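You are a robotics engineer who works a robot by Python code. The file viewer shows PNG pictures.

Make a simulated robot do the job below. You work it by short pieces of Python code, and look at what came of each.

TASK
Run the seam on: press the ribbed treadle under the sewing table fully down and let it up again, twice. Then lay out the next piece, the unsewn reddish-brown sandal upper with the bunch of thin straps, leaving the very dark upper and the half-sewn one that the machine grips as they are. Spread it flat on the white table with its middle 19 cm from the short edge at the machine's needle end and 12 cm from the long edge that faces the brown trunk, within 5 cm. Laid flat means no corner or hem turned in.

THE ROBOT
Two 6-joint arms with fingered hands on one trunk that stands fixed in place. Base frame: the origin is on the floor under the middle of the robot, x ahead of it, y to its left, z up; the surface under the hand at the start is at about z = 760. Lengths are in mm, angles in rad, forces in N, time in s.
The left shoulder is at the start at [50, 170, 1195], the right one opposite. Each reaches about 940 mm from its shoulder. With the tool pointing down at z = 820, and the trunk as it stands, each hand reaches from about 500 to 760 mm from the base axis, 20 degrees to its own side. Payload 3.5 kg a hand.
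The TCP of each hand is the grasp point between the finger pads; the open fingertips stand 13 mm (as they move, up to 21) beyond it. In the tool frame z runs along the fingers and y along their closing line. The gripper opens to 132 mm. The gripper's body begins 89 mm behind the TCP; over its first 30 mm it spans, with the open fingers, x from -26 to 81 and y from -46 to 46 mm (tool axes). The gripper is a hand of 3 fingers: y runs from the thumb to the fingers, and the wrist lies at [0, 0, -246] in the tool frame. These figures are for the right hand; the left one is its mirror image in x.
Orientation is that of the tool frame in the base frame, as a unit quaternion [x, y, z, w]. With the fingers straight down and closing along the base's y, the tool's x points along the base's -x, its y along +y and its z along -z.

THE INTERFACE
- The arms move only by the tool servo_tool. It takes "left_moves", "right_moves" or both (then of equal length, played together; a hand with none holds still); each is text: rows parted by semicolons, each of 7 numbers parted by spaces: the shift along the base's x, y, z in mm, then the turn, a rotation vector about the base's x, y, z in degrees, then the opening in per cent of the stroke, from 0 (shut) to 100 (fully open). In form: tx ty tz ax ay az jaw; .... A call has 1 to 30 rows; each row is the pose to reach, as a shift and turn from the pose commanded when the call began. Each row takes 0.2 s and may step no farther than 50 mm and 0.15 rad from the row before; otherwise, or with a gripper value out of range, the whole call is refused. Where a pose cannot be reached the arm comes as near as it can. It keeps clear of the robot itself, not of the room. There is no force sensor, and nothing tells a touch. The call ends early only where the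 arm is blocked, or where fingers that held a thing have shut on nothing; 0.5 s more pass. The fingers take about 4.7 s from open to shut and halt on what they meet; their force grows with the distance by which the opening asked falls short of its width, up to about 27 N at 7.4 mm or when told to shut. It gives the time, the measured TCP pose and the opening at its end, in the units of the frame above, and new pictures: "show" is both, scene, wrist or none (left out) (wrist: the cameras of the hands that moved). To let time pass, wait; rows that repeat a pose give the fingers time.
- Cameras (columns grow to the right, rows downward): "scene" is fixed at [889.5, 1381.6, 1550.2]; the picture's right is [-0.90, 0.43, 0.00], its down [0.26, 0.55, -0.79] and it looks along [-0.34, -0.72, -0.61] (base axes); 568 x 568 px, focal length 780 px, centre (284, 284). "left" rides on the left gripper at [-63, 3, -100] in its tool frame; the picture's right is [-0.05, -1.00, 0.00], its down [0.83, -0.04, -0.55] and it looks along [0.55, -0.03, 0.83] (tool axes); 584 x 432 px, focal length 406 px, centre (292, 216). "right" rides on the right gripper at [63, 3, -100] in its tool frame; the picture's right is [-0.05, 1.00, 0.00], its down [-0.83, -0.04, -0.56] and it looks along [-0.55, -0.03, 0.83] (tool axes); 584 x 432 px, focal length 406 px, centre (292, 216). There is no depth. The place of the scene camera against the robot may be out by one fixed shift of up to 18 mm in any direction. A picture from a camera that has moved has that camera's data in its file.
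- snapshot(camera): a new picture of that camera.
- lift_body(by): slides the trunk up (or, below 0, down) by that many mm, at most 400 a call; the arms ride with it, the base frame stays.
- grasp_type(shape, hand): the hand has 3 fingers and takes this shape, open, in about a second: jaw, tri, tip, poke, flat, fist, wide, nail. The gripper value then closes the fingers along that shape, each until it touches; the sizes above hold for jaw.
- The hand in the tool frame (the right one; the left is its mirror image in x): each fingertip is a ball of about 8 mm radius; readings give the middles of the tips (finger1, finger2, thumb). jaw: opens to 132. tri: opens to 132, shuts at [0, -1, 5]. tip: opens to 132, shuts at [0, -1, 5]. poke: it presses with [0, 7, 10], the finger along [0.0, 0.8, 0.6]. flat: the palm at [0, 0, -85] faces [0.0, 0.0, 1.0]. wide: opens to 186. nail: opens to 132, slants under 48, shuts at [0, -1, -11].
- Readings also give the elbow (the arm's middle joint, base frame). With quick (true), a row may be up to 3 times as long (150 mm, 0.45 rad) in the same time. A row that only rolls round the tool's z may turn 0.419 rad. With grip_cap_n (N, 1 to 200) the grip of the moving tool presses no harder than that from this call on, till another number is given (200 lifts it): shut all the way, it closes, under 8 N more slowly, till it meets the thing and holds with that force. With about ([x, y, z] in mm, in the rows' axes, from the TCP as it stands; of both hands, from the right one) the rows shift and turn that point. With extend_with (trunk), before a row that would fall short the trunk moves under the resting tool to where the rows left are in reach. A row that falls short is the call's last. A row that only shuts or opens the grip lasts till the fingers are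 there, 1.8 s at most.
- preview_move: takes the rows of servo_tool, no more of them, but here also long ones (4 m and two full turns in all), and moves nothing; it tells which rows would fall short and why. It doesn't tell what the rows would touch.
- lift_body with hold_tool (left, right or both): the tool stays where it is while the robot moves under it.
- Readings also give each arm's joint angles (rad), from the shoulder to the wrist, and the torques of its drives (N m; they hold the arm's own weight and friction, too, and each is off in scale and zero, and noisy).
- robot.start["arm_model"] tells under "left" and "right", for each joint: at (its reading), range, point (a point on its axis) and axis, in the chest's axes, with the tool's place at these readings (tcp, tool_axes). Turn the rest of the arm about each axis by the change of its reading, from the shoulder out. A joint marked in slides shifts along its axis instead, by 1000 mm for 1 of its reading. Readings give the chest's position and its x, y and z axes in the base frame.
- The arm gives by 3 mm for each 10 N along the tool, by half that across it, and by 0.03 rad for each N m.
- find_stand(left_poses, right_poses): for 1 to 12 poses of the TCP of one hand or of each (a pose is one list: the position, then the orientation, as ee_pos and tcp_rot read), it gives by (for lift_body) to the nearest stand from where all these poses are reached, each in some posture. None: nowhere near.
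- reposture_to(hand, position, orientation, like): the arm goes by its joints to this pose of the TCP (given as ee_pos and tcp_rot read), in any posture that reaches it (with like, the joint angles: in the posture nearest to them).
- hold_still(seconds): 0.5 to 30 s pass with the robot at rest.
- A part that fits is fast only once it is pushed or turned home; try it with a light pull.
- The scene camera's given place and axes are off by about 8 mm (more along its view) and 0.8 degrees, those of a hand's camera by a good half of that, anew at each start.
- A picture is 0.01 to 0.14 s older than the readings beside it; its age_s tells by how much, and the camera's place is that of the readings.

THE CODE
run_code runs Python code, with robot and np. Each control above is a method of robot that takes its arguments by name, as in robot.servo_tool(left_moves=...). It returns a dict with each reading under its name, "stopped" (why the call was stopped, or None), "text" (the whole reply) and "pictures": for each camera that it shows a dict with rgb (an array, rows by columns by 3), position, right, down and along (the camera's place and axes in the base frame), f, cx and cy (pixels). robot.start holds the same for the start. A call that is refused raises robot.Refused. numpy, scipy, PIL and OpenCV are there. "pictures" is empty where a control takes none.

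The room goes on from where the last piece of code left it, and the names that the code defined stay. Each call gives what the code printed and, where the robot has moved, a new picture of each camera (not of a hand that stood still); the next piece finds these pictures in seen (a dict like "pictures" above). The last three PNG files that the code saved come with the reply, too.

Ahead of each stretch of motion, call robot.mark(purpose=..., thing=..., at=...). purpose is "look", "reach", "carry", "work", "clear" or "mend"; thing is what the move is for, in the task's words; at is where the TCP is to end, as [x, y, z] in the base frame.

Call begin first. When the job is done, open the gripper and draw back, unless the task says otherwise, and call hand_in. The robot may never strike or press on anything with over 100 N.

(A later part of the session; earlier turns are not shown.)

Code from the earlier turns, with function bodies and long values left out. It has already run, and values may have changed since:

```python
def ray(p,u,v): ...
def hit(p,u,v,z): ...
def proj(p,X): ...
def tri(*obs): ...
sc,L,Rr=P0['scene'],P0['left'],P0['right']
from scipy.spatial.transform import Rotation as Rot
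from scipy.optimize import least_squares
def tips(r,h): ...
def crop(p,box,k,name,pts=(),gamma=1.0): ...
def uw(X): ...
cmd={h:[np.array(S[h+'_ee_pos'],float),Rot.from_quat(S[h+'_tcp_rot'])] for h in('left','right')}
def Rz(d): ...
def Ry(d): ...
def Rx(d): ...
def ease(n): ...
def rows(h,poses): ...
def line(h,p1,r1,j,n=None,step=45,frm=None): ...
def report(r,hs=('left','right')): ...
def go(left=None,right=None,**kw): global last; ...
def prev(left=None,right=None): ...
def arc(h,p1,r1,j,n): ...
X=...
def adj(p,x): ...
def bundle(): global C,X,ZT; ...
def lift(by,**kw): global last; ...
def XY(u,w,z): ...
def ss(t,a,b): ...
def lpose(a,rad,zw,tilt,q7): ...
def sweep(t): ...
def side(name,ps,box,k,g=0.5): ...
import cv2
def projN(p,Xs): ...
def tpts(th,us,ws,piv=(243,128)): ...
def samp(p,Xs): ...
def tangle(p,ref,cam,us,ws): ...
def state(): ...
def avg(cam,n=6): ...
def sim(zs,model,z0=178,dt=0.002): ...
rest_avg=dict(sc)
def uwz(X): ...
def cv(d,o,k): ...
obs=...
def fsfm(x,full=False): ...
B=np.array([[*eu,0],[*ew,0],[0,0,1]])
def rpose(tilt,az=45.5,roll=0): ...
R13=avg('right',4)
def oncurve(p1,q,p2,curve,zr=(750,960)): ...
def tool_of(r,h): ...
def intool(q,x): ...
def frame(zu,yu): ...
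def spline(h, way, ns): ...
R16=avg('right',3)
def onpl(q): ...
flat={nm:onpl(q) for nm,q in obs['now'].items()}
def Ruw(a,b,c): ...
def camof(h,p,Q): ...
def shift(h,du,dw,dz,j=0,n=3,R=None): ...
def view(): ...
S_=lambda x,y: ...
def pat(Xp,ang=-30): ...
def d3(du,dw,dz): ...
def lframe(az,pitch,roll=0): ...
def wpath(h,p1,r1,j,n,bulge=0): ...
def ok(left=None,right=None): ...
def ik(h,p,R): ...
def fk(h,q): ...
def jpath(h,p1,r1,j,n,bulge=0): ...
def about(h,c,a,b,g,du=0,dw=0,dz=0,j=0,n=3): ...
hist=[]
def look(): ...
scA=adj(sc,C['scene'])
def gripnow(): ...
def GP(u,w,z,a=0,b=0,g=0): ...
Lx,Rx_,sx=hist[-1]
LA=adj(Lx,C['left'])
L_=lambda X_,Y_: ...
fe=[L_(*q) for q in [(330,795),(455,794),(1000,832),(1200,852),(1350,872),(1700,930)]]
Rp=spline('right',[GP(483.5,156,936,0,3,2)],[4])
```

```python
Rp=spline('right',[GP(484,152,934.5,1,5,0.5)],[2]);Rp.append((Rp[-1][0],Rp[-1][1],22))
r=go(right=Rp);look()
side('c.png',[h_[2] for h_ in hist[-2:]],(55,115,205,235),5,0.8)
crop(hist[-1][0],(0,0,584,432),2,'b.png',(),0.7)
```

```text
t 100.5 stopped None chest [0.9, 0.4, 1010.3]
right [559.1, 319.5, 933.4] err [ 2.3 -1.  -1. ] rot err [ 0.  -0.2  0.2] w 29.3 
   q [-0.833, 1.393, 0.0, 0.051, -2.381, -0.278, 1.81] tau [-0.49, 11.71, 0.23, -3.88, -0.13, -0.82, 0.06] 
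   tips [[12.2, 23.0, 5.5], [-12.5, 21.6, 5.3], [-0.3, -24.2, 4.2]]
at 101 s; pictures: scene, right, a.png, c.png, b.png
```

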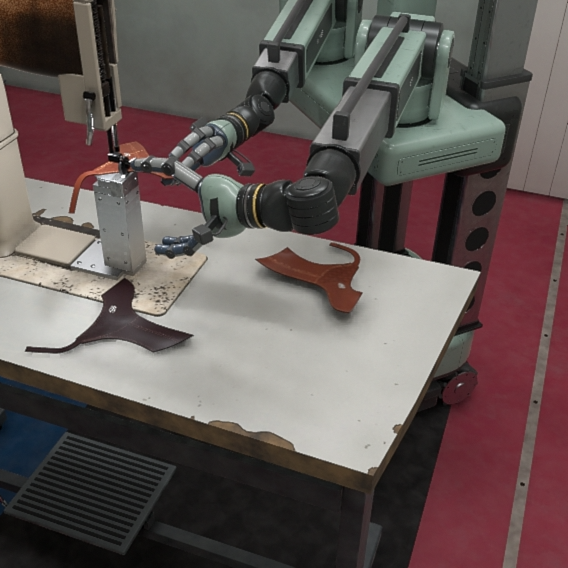

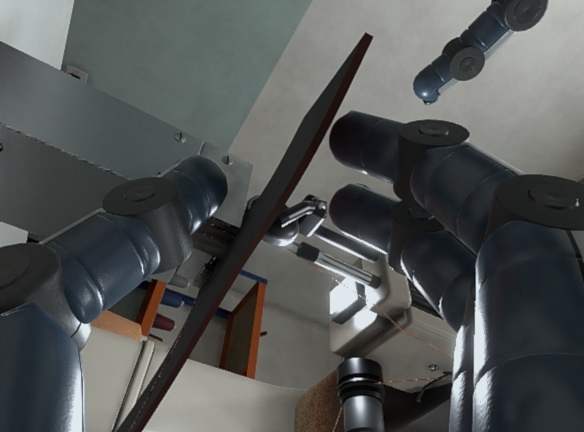

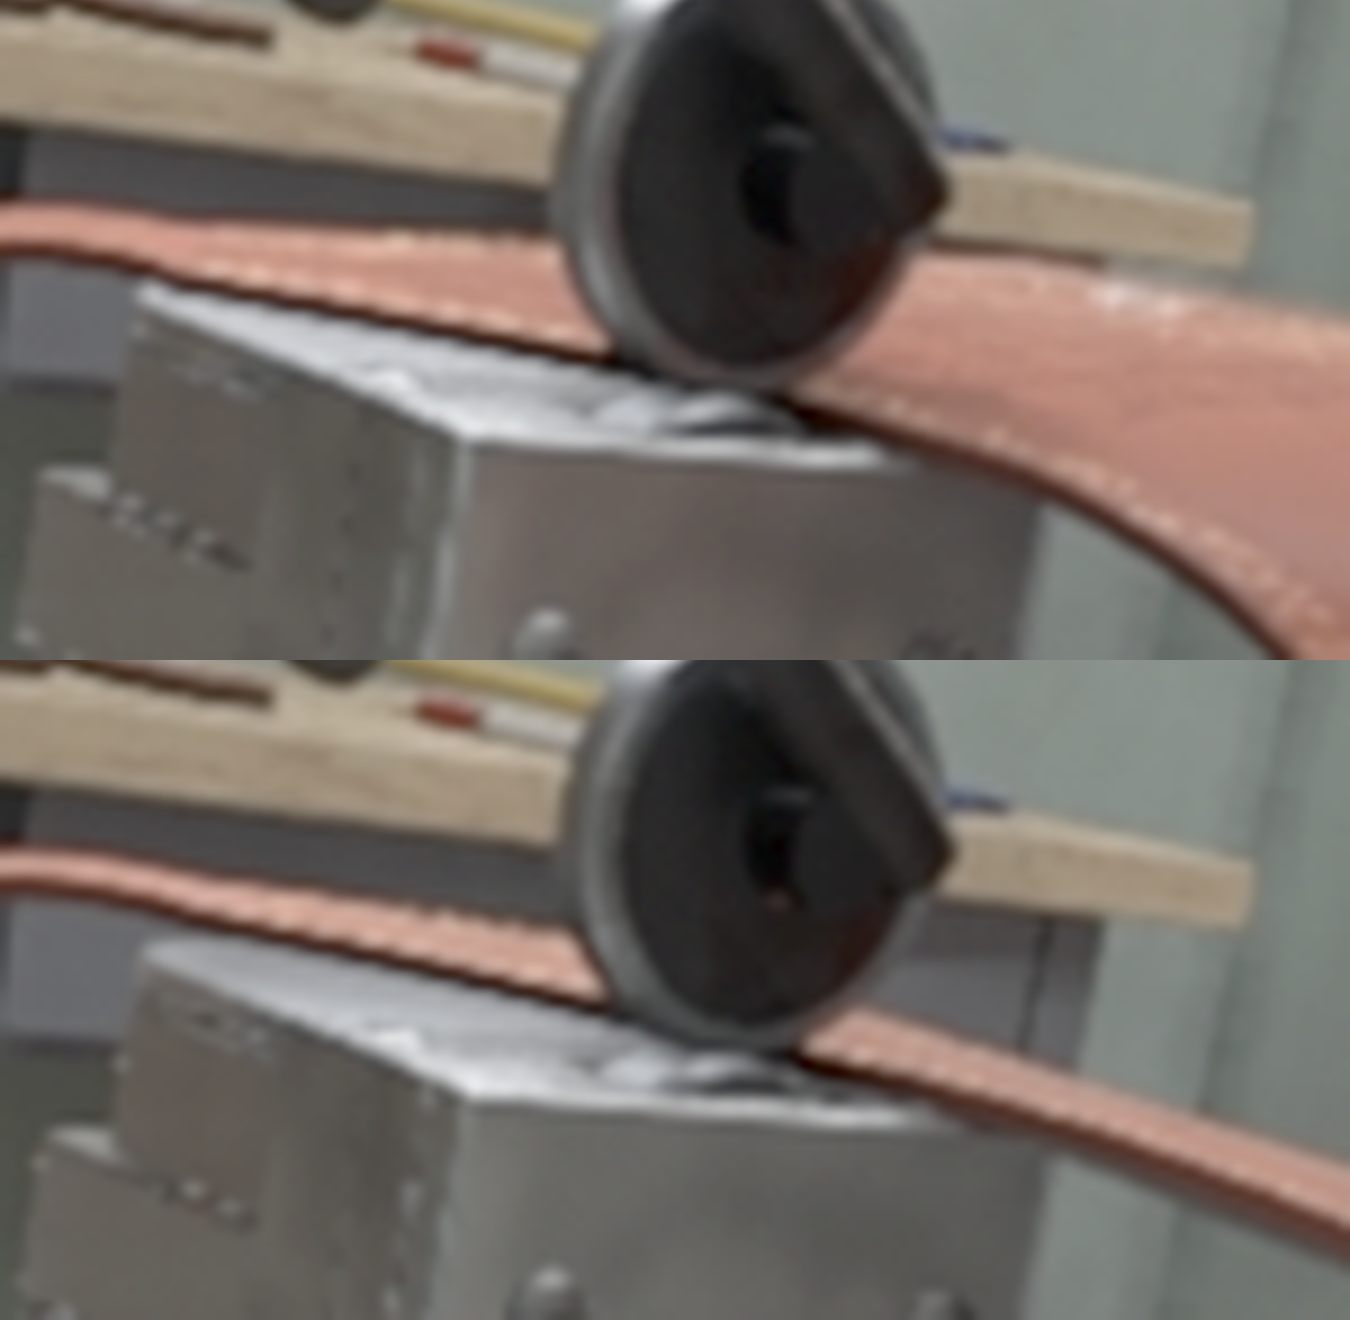

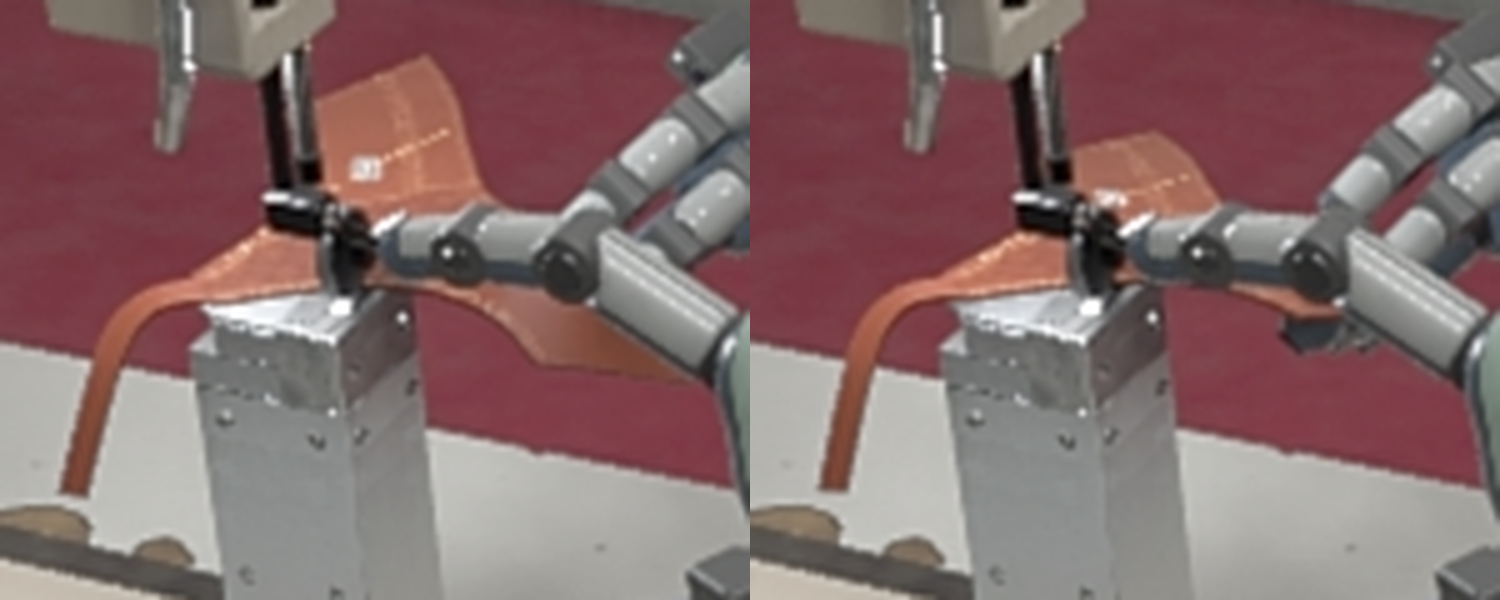

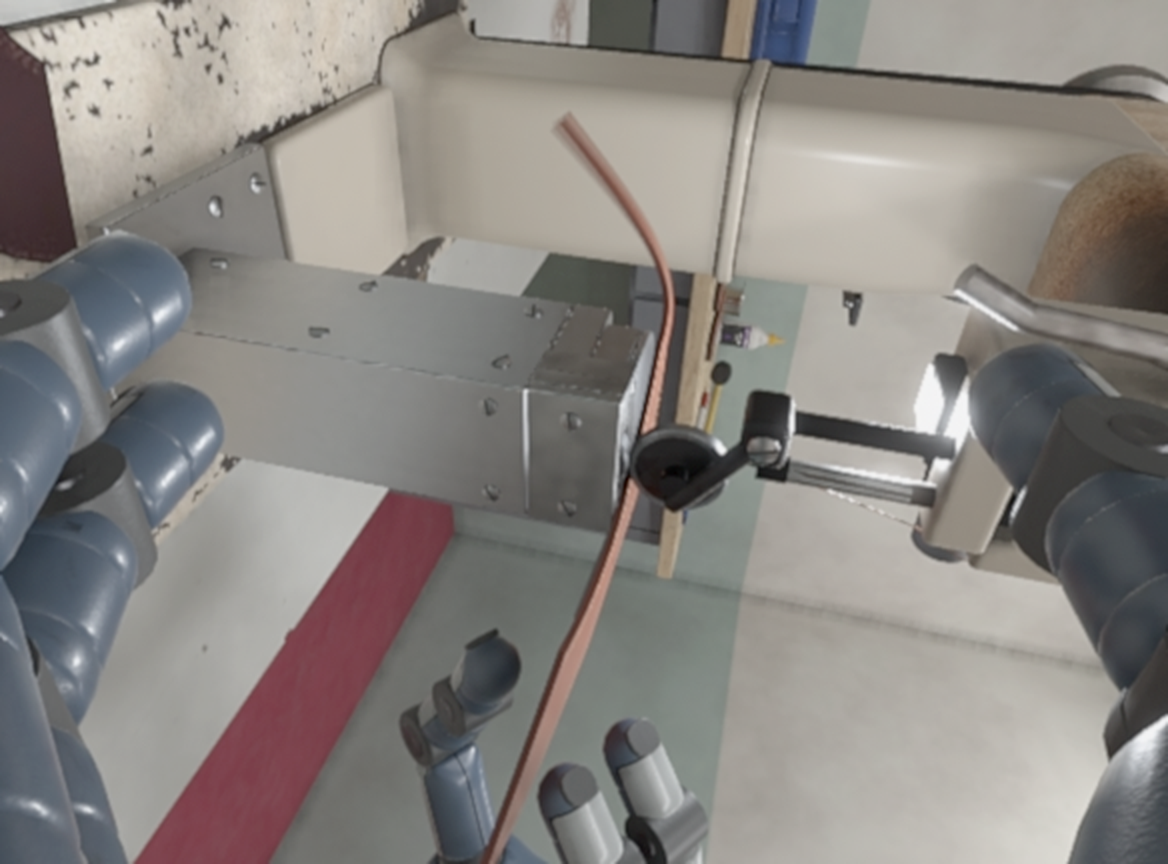

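```python
def ctip(p):
    g=p['rgb'][0:110,300:400].astype(float).mean(2);m=g<65;ys,xs=np.nonzero(m)
    return round(m.sum()),[round(float(xs[ys==y].mean())+300,1) for y in(50,90)],int(ys.min())
def lpos(p):
    a=p['rgb'].astype(float);m=np.clip(a[...,0]-1.25*a[...,1]-5,0,None);out=[]
    for y in (75,140,280,330):
        w=m[y-2:y+3,265:345].sum(0);out.append(round(float((w*np.arange(265,345)).sum()/w.sum()),2))
    return out
cre=[]
for i in range(3):
    if i: last=robot.hold_still(seconds=4)
    Lx=avg('left',2);Rx_=avg('right',2);cre.append((Lx,Rx_));print(last['clock'],ctip(Rx_),lpos(Lx))
side('a.png',[hist[-1][1]]+[c[1] for c in cre],(270,10,400,200),3,0.7)
side('b.png',[hist[-1][0]]+[c[0] for c in cre],(260,40,380,340),3,0.7)
```

```text
100.5 (1411, [359.0, 335.0], 33) [288.62, 331.84, 303.35, 283.73]
104.9 (1400, [359.0, 335.0], 33) [289.7, 331.9, 303.35, 283.77]
108.9 (1399, [359.0, 335.0], 33) [289.74, 331.79, 303.37, 283.69]
at 109 s; pictures: scene, a.png, b.png
```

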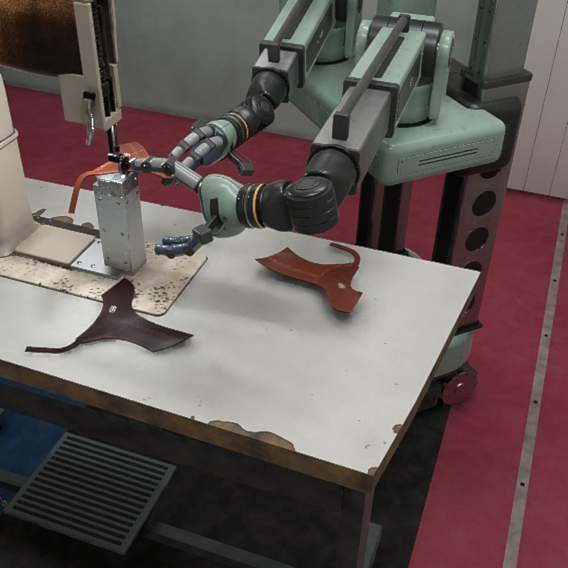

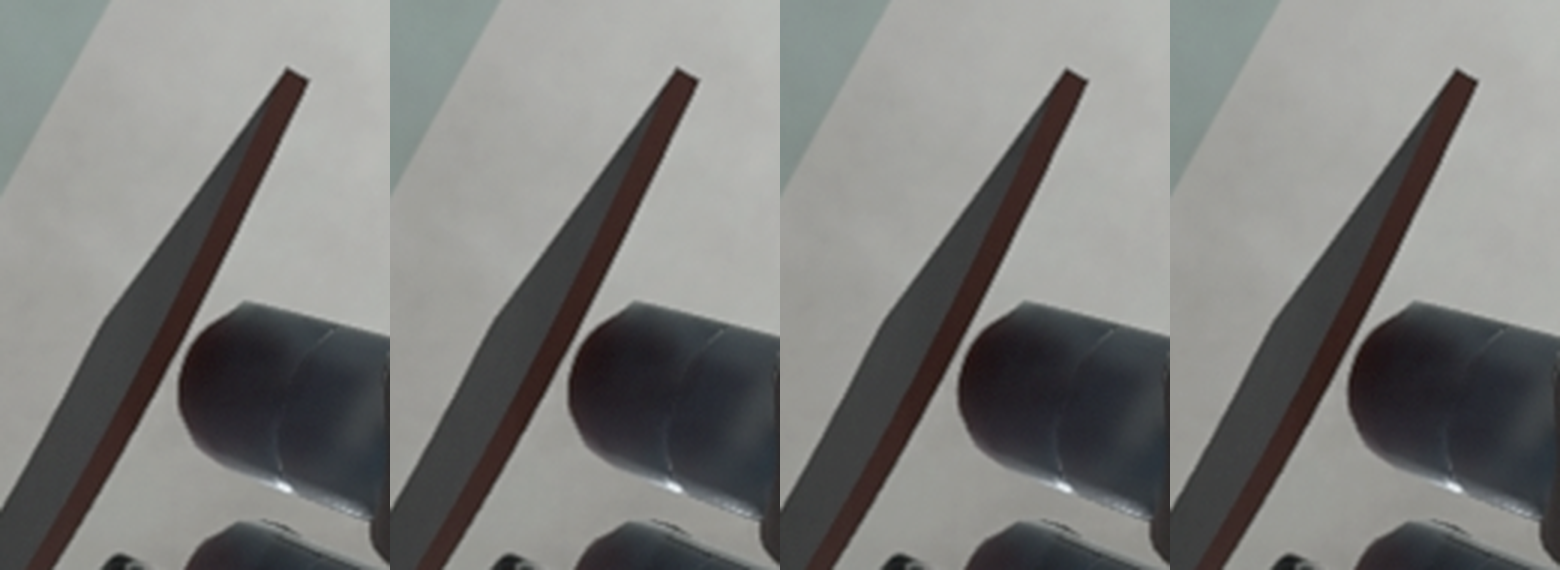

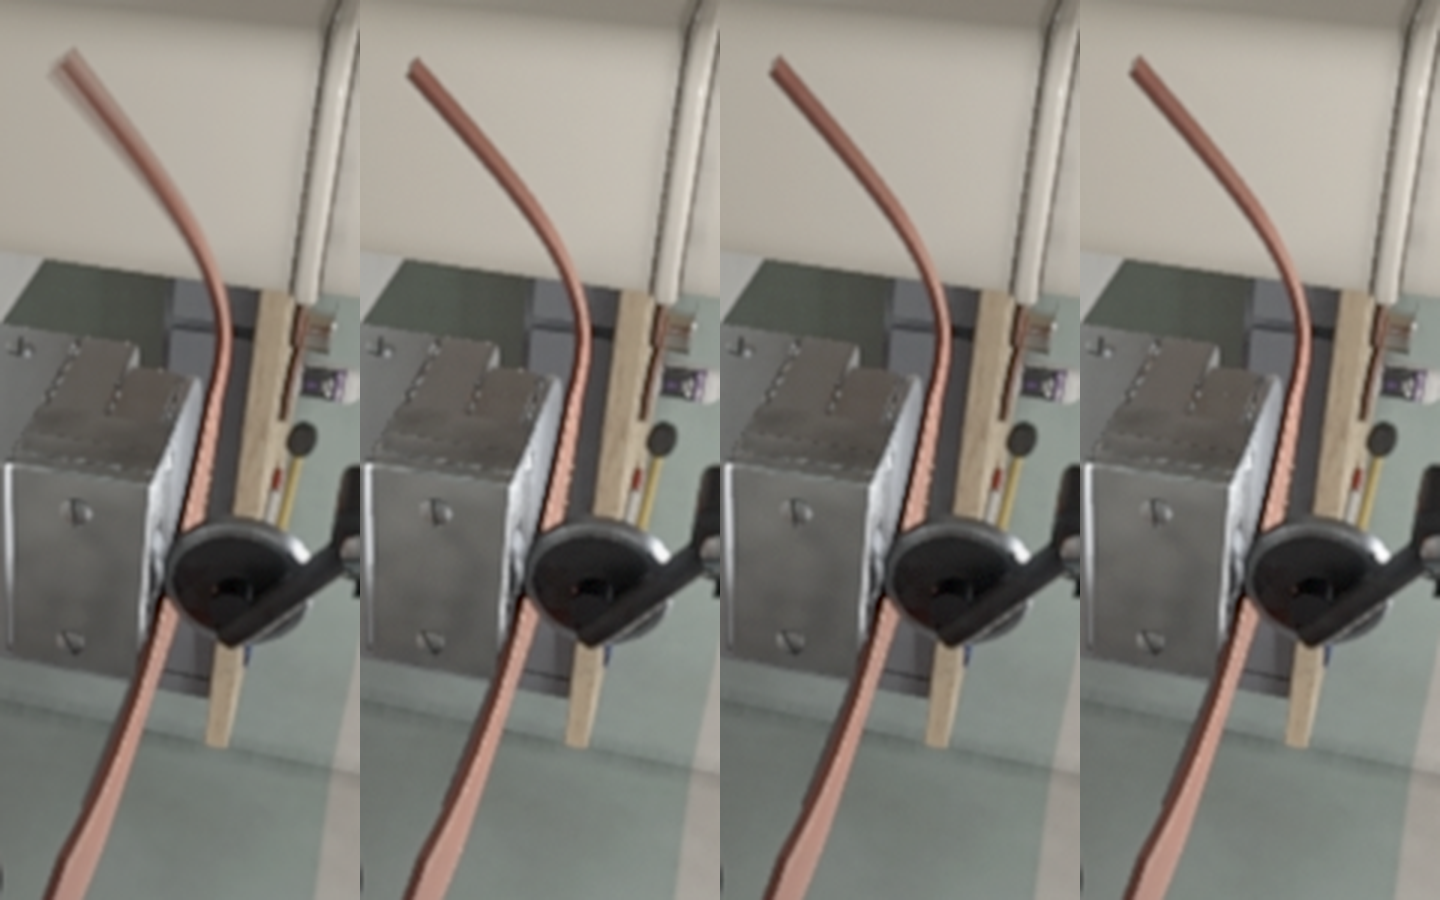

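```python
Lx,Rx_=cre[-1];LA=adj(Lx,C['left']);RA=adj(Rx_,C['right']);sx=avg('scene',8)
crop(sx,(60,125,200,225),10,'a.png',(),0.8)
nowP={'tip':tri((scA,71.6,213.4),(LA,278,62))[0],'d':tri((RA,304,119),(LA,282,323))[0]}
print({k:uwz(v) for k,v in nowP.items()},proj(scA,nowP['d']))
pt={k:pat(v) for k,v in flat.items()}
def fitshape(ob,anchor,z0):
    ks=list(ob)
    def f(z):
        P={k:hit(scA,*ob[k],zz) for k,zz in zip(ks,z)}
        return [ (np.linalg.norm(P[a]-P[b])-np.linalg.norm(pt[a]-pt[b]))/2.5 for i,a in enumerate(ks) for b in ks[i+1:]]+[(P[k][2]-v)/1. for k,v in anchor.items()]
    s=least_squares(f,[z0[k] for k in ks]);return {k:hit(scA,*ob[k],zz) for k,zz in zip(ks,s.x)}
zg=dict(a=905,b=920,logo=930,c=915,d=928,e=943,g=925,h=915,k=930)
O=fitshape(obs['rest'],{'e':943},zg)
Nw=fitshape(dict(a=(136.2,141.2),logo=(127,154.8),e=(94,174.4),d=tuple(proj(scA,nowP['d']))),{'e':946,'d':nowP['d'][2]},zg)
for k in O: print(k,uwz(O[k]),*((uwz(Nw[k]),round(np.linalg.norm(O[k]-Nw[k]))) if k in Nw else ()))
ks=list(Nw);Rr2,_=Rot.align_vectors([Nw[k]-np.mean(list(Nw.values()),0) for k in ks],[O[k]-np.mean([O[j] for j in ks],0) for k in ks]);print('turn',np.degrees(B@Rr2.as_rotvec()))
Mx=np.array([[*pt[k],1] for k in ks]);D=np.linalg.lstsq(Mx,np.array([B@(Nw[k]-O[k]) for k in ks]),rcond=None)[0]
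for c in [(59,-10),(63,0),(68,14)]: print('middle moved',np.array([*c,1])@D)
```

```text
{'tip': array([594.9, 277.4, 903.6]), 'd': array([480.7, 188.1, 939.5])} [164.9 179.2]
a [596.5  53.2 911.9] [605.9  50.5 915.8] 11
b [601.4 113.5 928.9]
logo [550.4 133.9 935. ] [573.6 137.4 938.4] 24
c [413.7 131.2 919.1]
d [450.3 169.9 931.4] [480.2 188.8 940.1] 36
e [538.  216.3 943.6] [582.1 223.7 945.5] 45
g [513.6 122.3 930.2]
h [439.5 113.4 917.2]
k [525.6 134.9 933.6]
turn [-1.7  3.8 -9.8]
middle moved [25.1  8.3  5.3]
middle moved [27.5  8.1  4.8]
middle moved [30.8  7.8  4.2]
at 109 s; pictures: a.png
```

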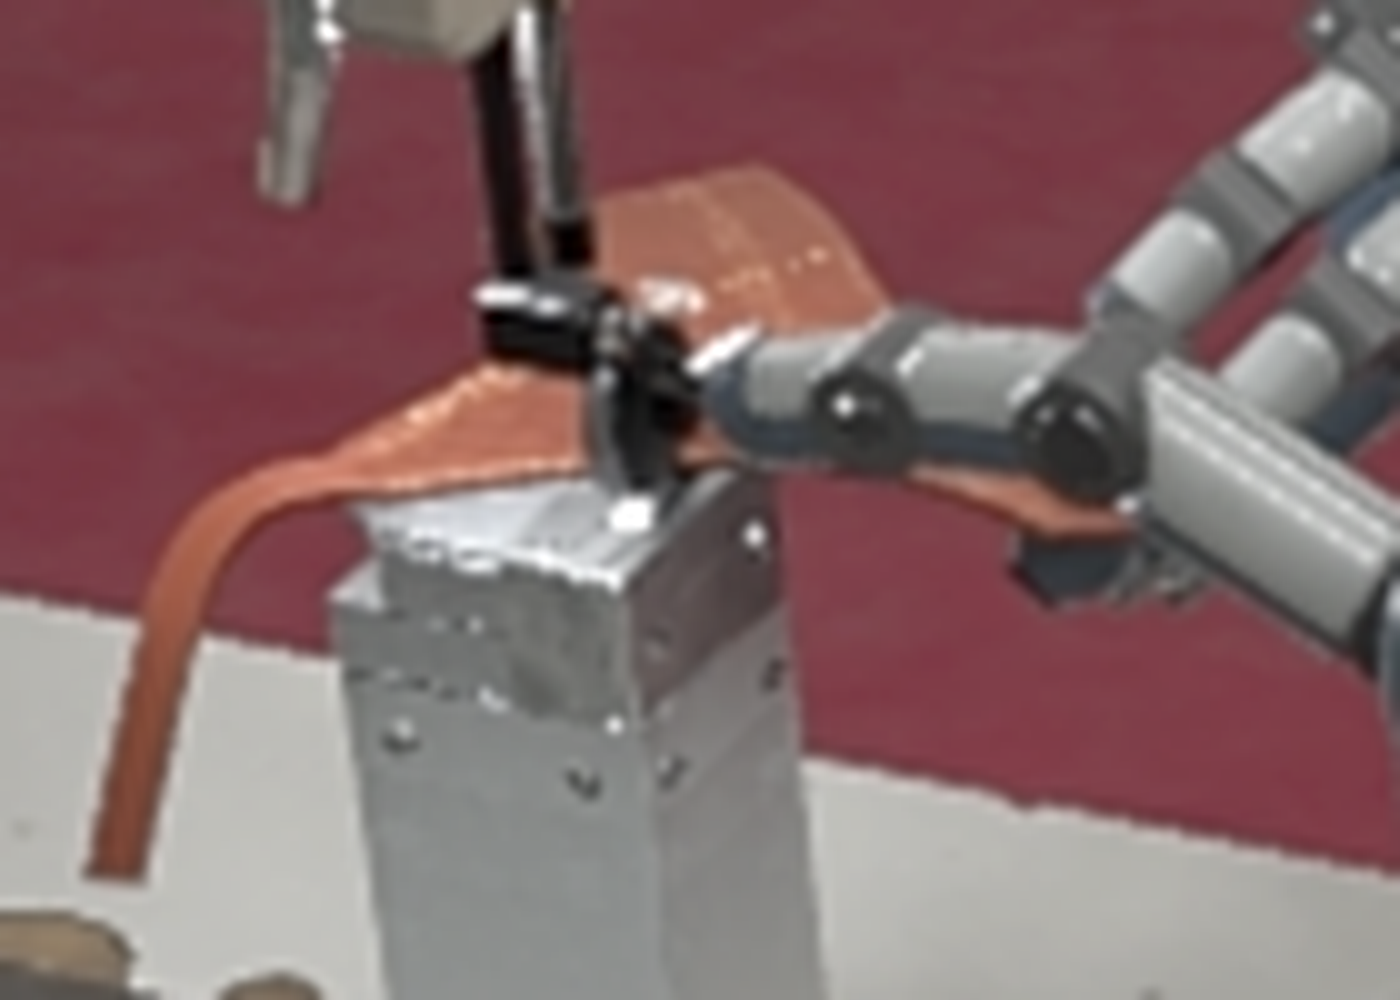

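```python
pr,Qr=cmd['right']
Rp=[(pr,Qr,40),(pr+d3(0,-2,0),Qr,40),(pr+d3(-2,-10,-1),Qr,40),(pr+d3(-6,-24,-3),Qr,40),(pr+d3(-12,-38,-5),Qr,40)]
sv=cmd['right'];cmd['right']=[Rp[-1][0],Qr]
Qe=rpose(18,45.5,25)
W0=Rp[-1][0]-Qr.apply([0,0,246]);We=XY(560,-140,1130);rv=(Qe*Qr.inv()).as_rotvec()
for s_ in ease(16):
    R=Rot.from_rotvec(rv*s_)*Qr;W=W0+(We-W0)*s_;W=W+B[0]*((We-W0)@B[0])*(ss(s_,0.35,1)-s_);Rp.append((W+R.apply([0,0,246]),R,40))
cmd['right']=sv
for p,R,j in Rp[4::2]: print('R',uwz(p),'thumb',uwz(p+R.apply([0,-35,5])),'f',uwz(p+R.apply([-12,35,5])))
Rq=lframe(12,36,180)
Lp=spline('left',[(XY(235,215,905),lframe(7,28,180),14),(XY(128,180,822),Rq,14)],[12,9])
if ok(Lp,Rp):
    robot.mark(purpose='reach',thing='unsewn reddish-brown sandal upper',at=[float(x) for x in XY(178,192,789)])
    print('fine')
```

```text
R [471.  108.  929.4] thumb [490.9 110.7 900.3] f [462.4 113.6 965.3]
R [470.  107.  920.5] thumb [489.4 106.8 890.9] f [462.1 116.2 955.8]
R [467.9 101.  908.2] thumb [486.5  96.4 878.5] f [460.8 115.2 942. ]
R [464.   86.4 894.9] thumb [481.7  76.6 865.9] f [457.9 106.4 925.8]
R [475.4  61.5 884.3] thumb [492.1  46.2 857.2] f [470.2  87.3 910.7]
R [509.6  28.5 879.5] thumb [525.6   8.2 855.4] f [505.1  59.  900.5]
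R [542.5  -7.4 881.5] thumb [557.9 -31.7 860.9] f [538.4  26.4 896.8]
R [558.9 -39.9 888.3] thumb [573.9 -66.9 871.1] f [555.   -4.2 898.6]
R [559.9 -64.  896. ] thumb [574.6 -92.6 881.5] f [555.9 -27.4 902.7]
every row is in reach
fine
at 109 s; pictures: scene
```

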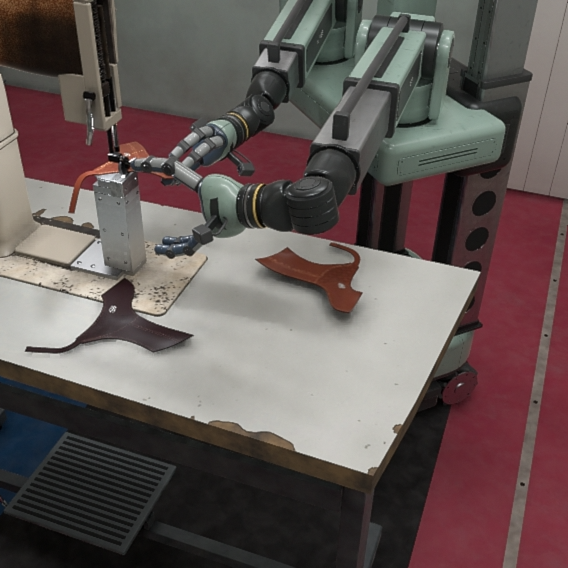

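```python
Rp=Rp[:5];We=XY(490,-145,1135)
for s_ in ease(16):
    R=Rot.from_rotvec(rv*s_)*Qr;W=W0+(We-W0)*s_;W=W+B[0]*((We-W0)@B[0])*(ss(s_,0.35,1)-s_);Rp.append((W+R.apply([0,0,246]),R,40))
if ok(Lp,Rp):
    robot.mark(purpose='reach',thing='unsewn reddish-brown sandal upper',at=[float(x) for x in XY(178,192,789)])
    r=go(Lp,Rp);r30=r
    L30=avg('left',3);s30=avg('scene',6)
    crop(adj(L30,C['left']),(0,0,584,432),2,'a.png',[X['c1'],X['c2'],X['logo'],X['strap']],0.8)
    crop(rest_avg,(245,230,375,325),10,'b.png',(),0.8)
```

```text
right hand would fall short: row 12, 13, 14, 15 (row 12: joint 3 at its end (1 is at the shoulder); short by 15.0 mm and 0.105 rad; another posture of the arm reaches the last pose; with extend_with the robot looks for a place from which the rows are in reach)
at 109 s; pictures: scene
```

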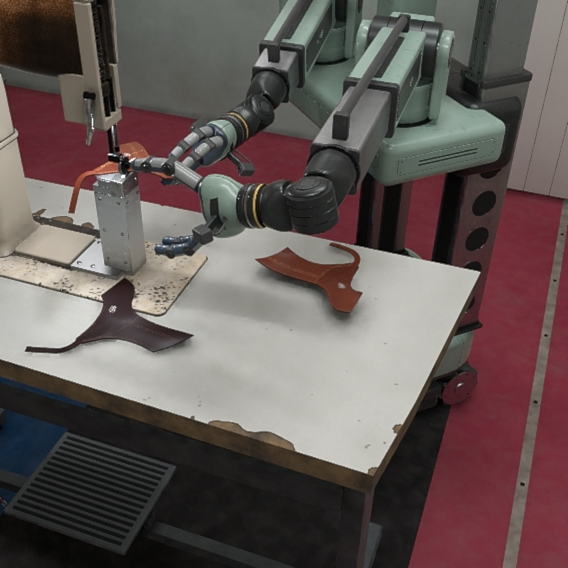

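```python
Rp=Rp[:5];We=XY(510,-125,1135)
for s_ in ease(16):
    R=Rot.from_rotvec(rv*s_)*Qr;W=W0+(We-W0)*s_;W=W+B[0]*((We-W0)@B[0])*(ss(s_,0.35,1)-s_);Rp.append((W+R.apply([0,0,246]),R,40))
if ok(Lp,Rp):
    robot.mark(purpose='reach',thing='unsewn reddish-brown sandal upper',at=[float(x) for x in XY(178,192,789)])
    r=go(Lp,Rp);r30=r
    L30=avg('left',3);s30=avg('scene',6)
    crop(adj(L30,C['left']),(0,0,584,432),2,'a.png',[X['c1'],X['c2'],X['logo'],X['strap']],0.8)
    crop(rest_avg,(245,230,375,325),10,'b.png',(),0.8)
```

```text
every row is in reach
t 113.6 stopped None chest [0.7, 0.4, 1010.3]
left [328.6, 594.0, 821.9] err [ 1.2  0.4 -0.1] rot err [0.1 0.4 0. ] w 18.0 
   q [1.363, 1.492, 0.0, 0.122, 0.888, -1.81, 1.292] tau [0.69, 9.29, -0.57, -2.75, 0.78, -0.25, -0.03] 
   tips [[-12.2, 16.6, 5.9], [11.7, 17.0, 5.1], [0.9, -18.0, 4.0]]
right [440.0, 162.9, 900.3] err [ 0.7  0.3 -0.7] rot err [ 0.2 -0.3  0.2] w 51.8 
   q [-0.691, 1.848, 0.0, 0.033, 0.033, -1.531, -0.539] tau [-0.08, 10.7, 0.12, 7.12, 0.15, 0.1, 0.03] 
   tips [[12.2, 34.1, 4.6], [-12.3, 34.5, 5.5], [-0.3, -35.2, 4.1]]
at 114 s; pictures: scene, right, left, a.png, b.png
```

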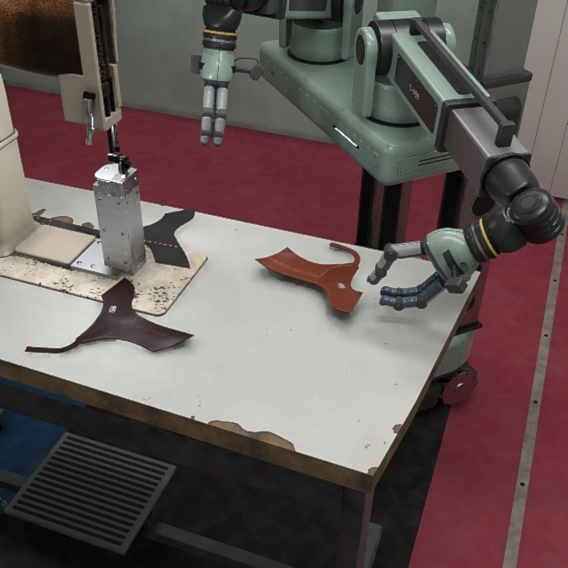

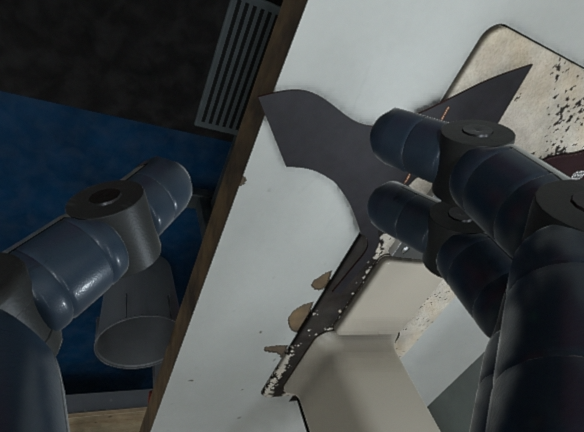

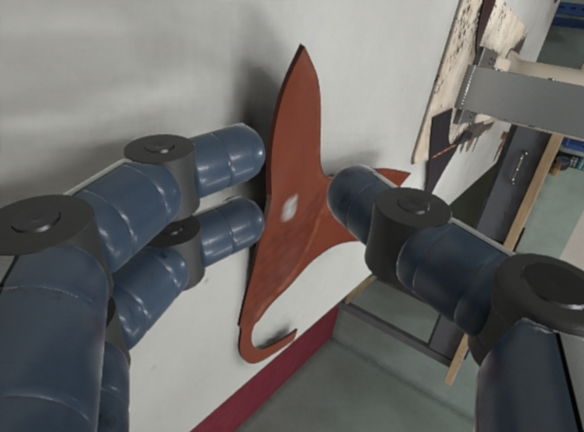

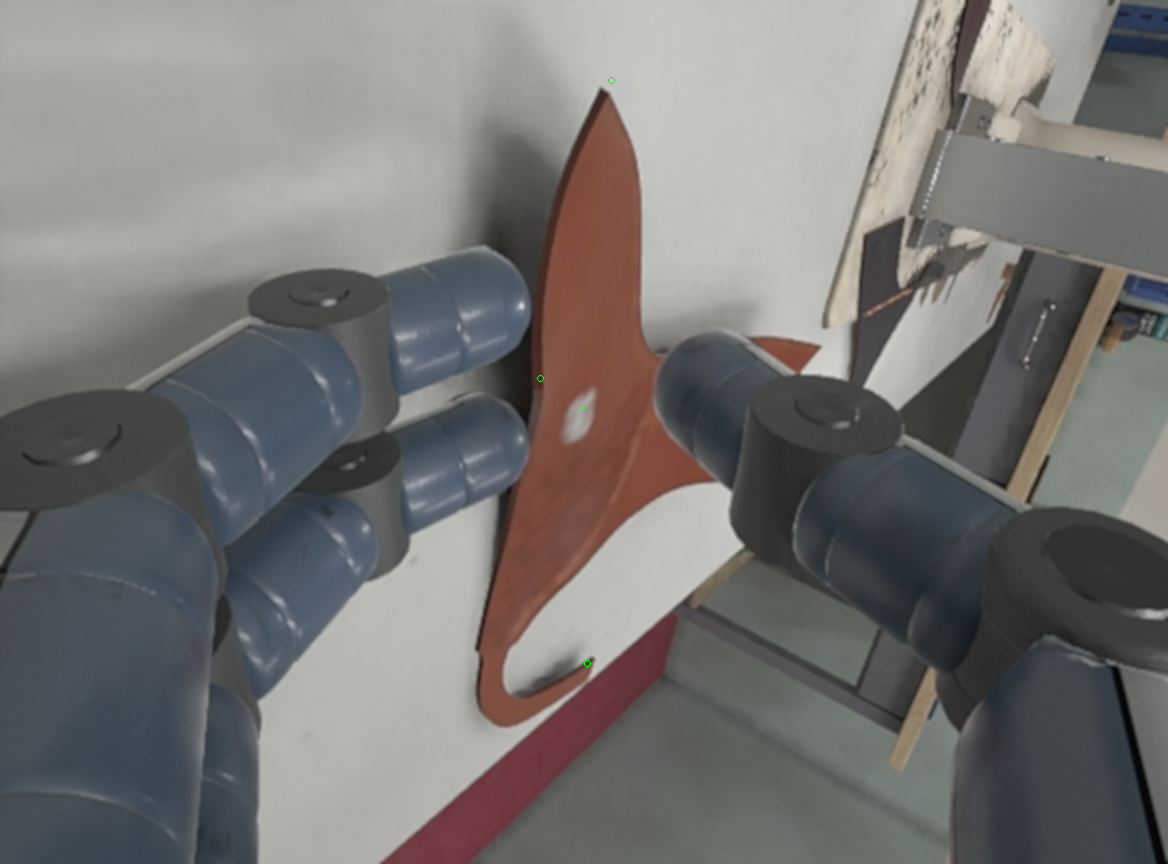

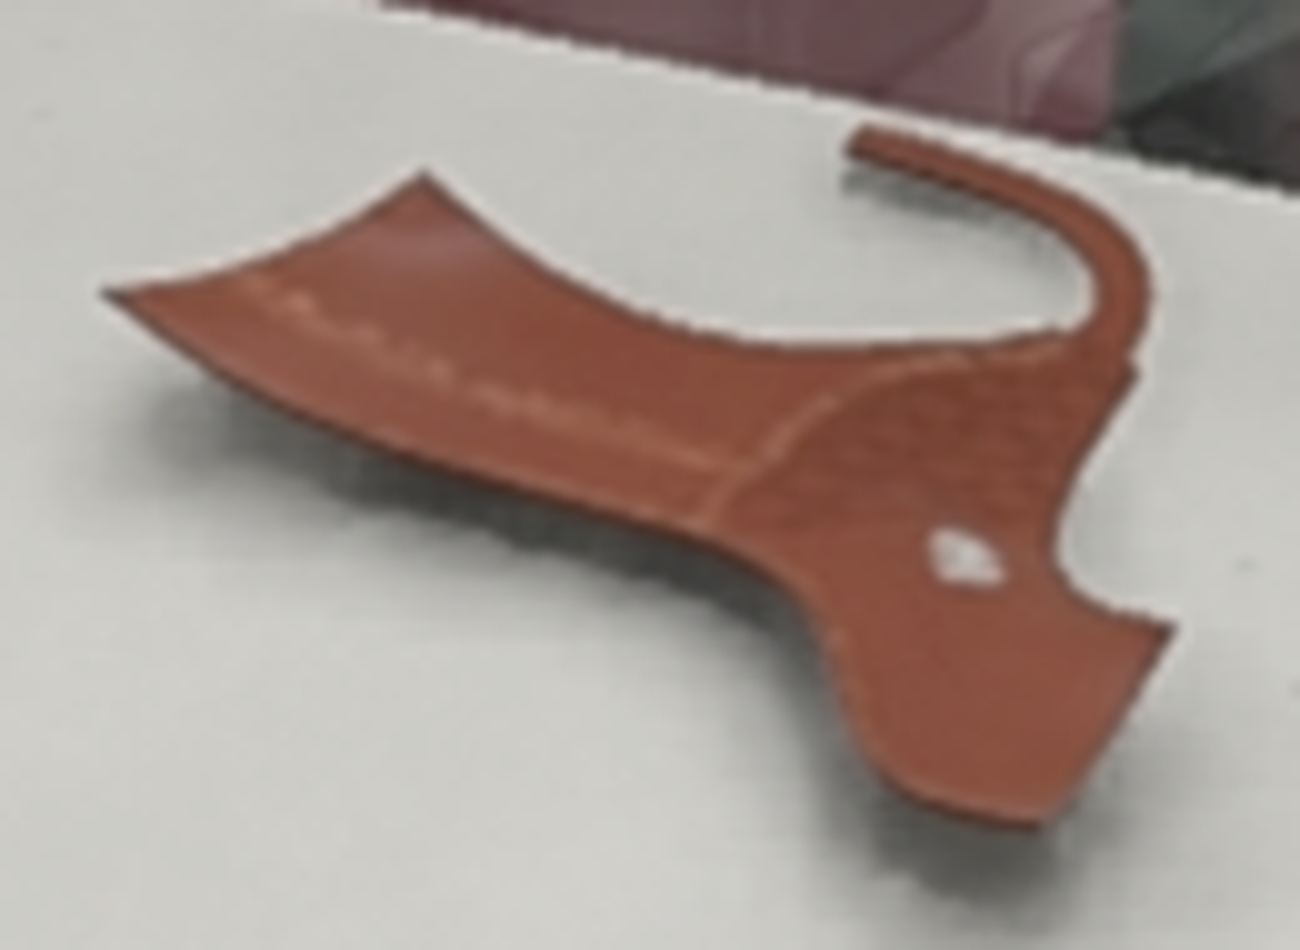

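```python
R30=avg('right',4);R30A=adj(R30,C['right']);L30A=adj(L30,C['left']);LA0=adj(L,C['left'])
crop(R30,(220,0,584,330),3.4,'a.png',(),0.6)
crop(s30,(110,180,230,290),9,'b.png',(),0.6)
b_=lambda x,y:(245+x/10,230+y/10)
UU={}
for nm,ob in dict(c1=[(scA,*b_(1178,627)),(LA0,285,80),(L30A,268,194)],c2=[(scA,*b_(1043,827)),(LA0,239,17),(L30A,301.5,44.5)],logo=[(scA,*b_(965,560)),(LA0,340,61),(L30A,289.5,208)],
   a=[(scA,*b_(100,293)),(L30A,411,173)],b=[(scA,*b_(424,170)),(LA0,507,11)],e=[(scA,*b_(1140,373)),(LA0,387,130.5),(L30A,238.5,325)],tip=[(scA,*b_(853,140)),(LA0,474.5,119.5),(L30A,295,333)]).items():
    UU[nm],e_=tri(*ob);print(nm,uwz(UU[nm]),e_)
print('table',[uwz(hit(scA,*q,761)) for q in [(481,272),(373.5,476),(180,416),(0,360.5)]])
```

```text
c1 [161.5 163.3 790.9] [0.5, 1.0, 1.2]
c2 [167.8 219.2 790.6] [0.5, 0.9, 0.9]
logo [201.6 141.8 777.7] [0.5, 1.0, 1.2]
a [352.3 138.9 790.5] [0.5, 0.5]
b [312.1  93.  795.2] [0.1, 0.1]
e [193.4  61.2 763. ] [0.4, 0.7, 1.0]
tip [257.3  20.1 769.1] [0.4, 0.5, 0.7]
table [array([ -3. ,  -2.7, 761. ]), array([ 60.4, 482.7, 761. ]), array([329. , 475.8, 761. ]), array([618. , 468.9, 761. ])]
at 114 s; pictures: a.png, b.png
```

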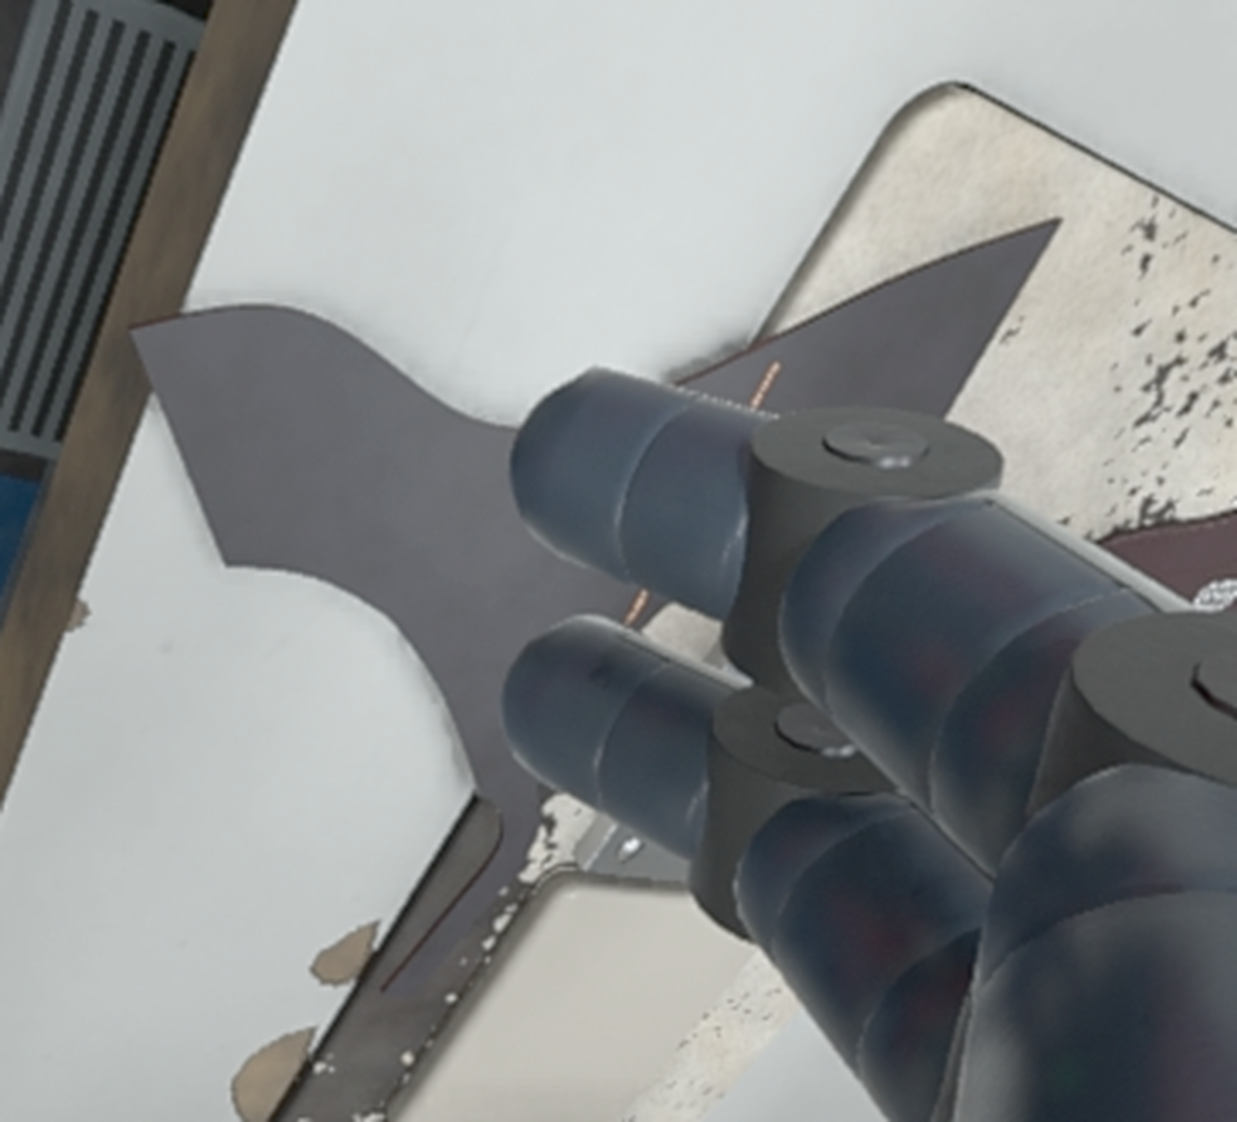

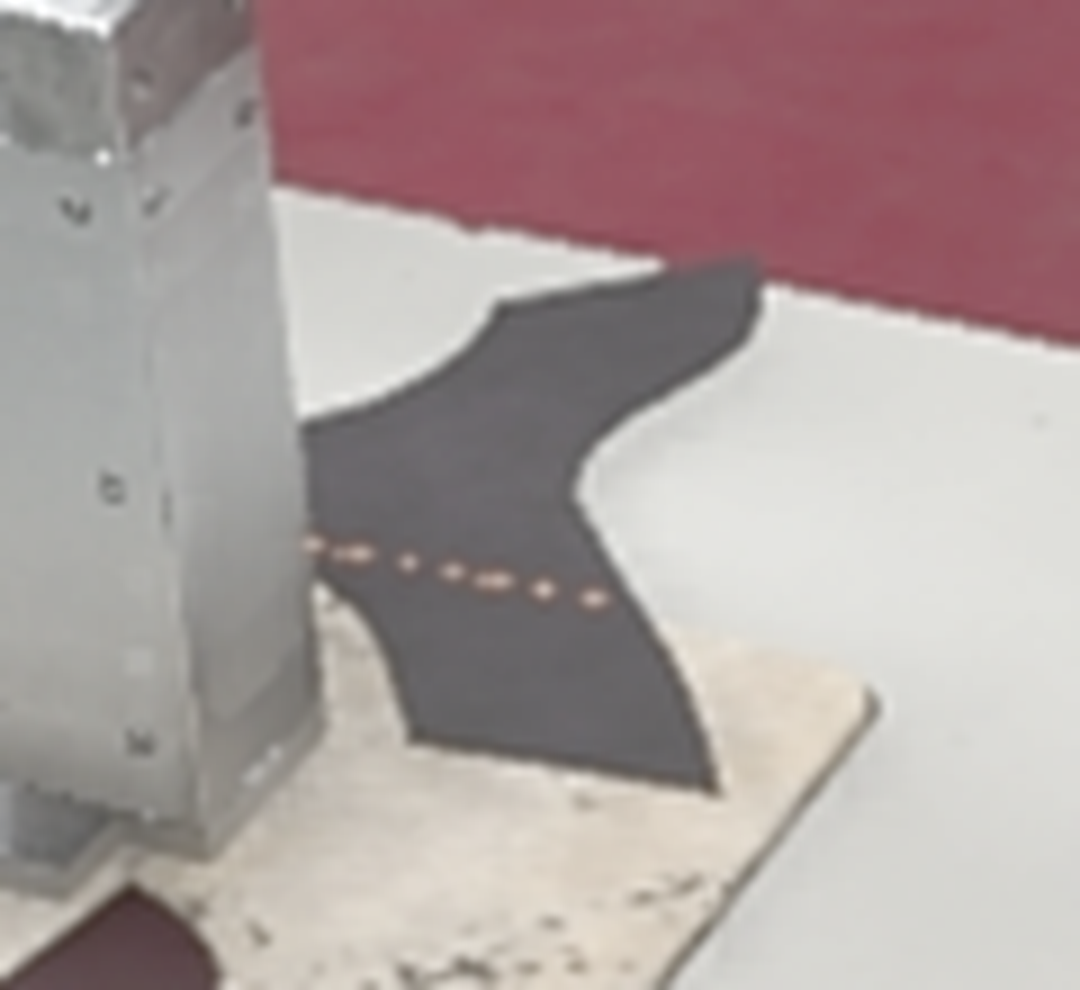

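```python
zt=Rq.apply([0,0,1]);sl=d3(0.955,0,-0.296)
Gu=XY(183,186,784.8)-zt*5.5
Lp=spline('left',[(Gu-30*sl,Rq,11),(Gu,Rq,11)],[3,4]);Lp.append((Gu,Rq,0))
robot.mark(purpose='reach',thing='unsewn reddish-brown sandal upper',at=[float(x) for x in Gu])
if ok(Lp):
    r=go(Lp,grip_cap_n=6);r31=r
    L31=avg('left',2);s31=avg('scene',4)
    crop(L31,(0,0,584,432),2,'a.png',(),0.8)
    side('b.png',[s30,s31],(240,210,400,340),5,0.8)
outl=[(100,293,790.5),(250,265,785),(424,170,795),(560,280,778),(760,348,766),(1060,333,763),(1140,373,763),(1075,470,767),(1058,560,776),(1100,610,785),(1178,627,791),(1043,827,791),(900,790,787),(830,660,780),(790,585,775),(705,535,772),(480,480,774),(280,410,780)]
OU=np.array([uw(hit(scA,*b_(x,y),z)) for x,y,z in outl]);m=cv2.moments(OU.astype('float32'));mid0=np.array([m['m10'],m['m01']])/m['m00'];print('area middle',mid0,m['m00'],OU.min(0),OU.max(0))
Ta,Tb,Tc=np.array([-3.3,-2.4]),np.array([60.4,482.7]),np.array([618,468.9])
ns=np.array([(Tb-Ta)[1],-(Tb-Ta)[0]]);ns/=np.linalg.norm(ns);nl=np.array([(Tc-Tb)[1],-(Tc-Tb)[0]]);nl/=np.linalg.norm(nl)
TG=Tb+np.linalg.solve([ns,nl],[190,120]);print('target',TG)
```

```text
every row is in reach
t 116.7 stopped None chest [0.7, 0.3, 1010.3]
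left [367.7, 560.3, 787.6] err [ 0.6 -1.4 -0.4] rot err [0.1 0.4 0. ] w 0.0 
   q [1.278, 1.426, 0.0, 0.105, 0.899, -1.703, 1.292] tau [0.8, 8.7, -0.54, -5.52, 0.86, -0.28, 0.01] 
   tips [[-12.1, 4.6, 6.3], [11.7, 2.7, 6.1], [0.3, -4.8, 4.4]]
area middle [239.1 128.7] 12486.188715660246 [161.9  55.4] [352.  219.1]
target [235.7 358.3]
at 117 s; pictures: scene, left, a.png, b.png
```

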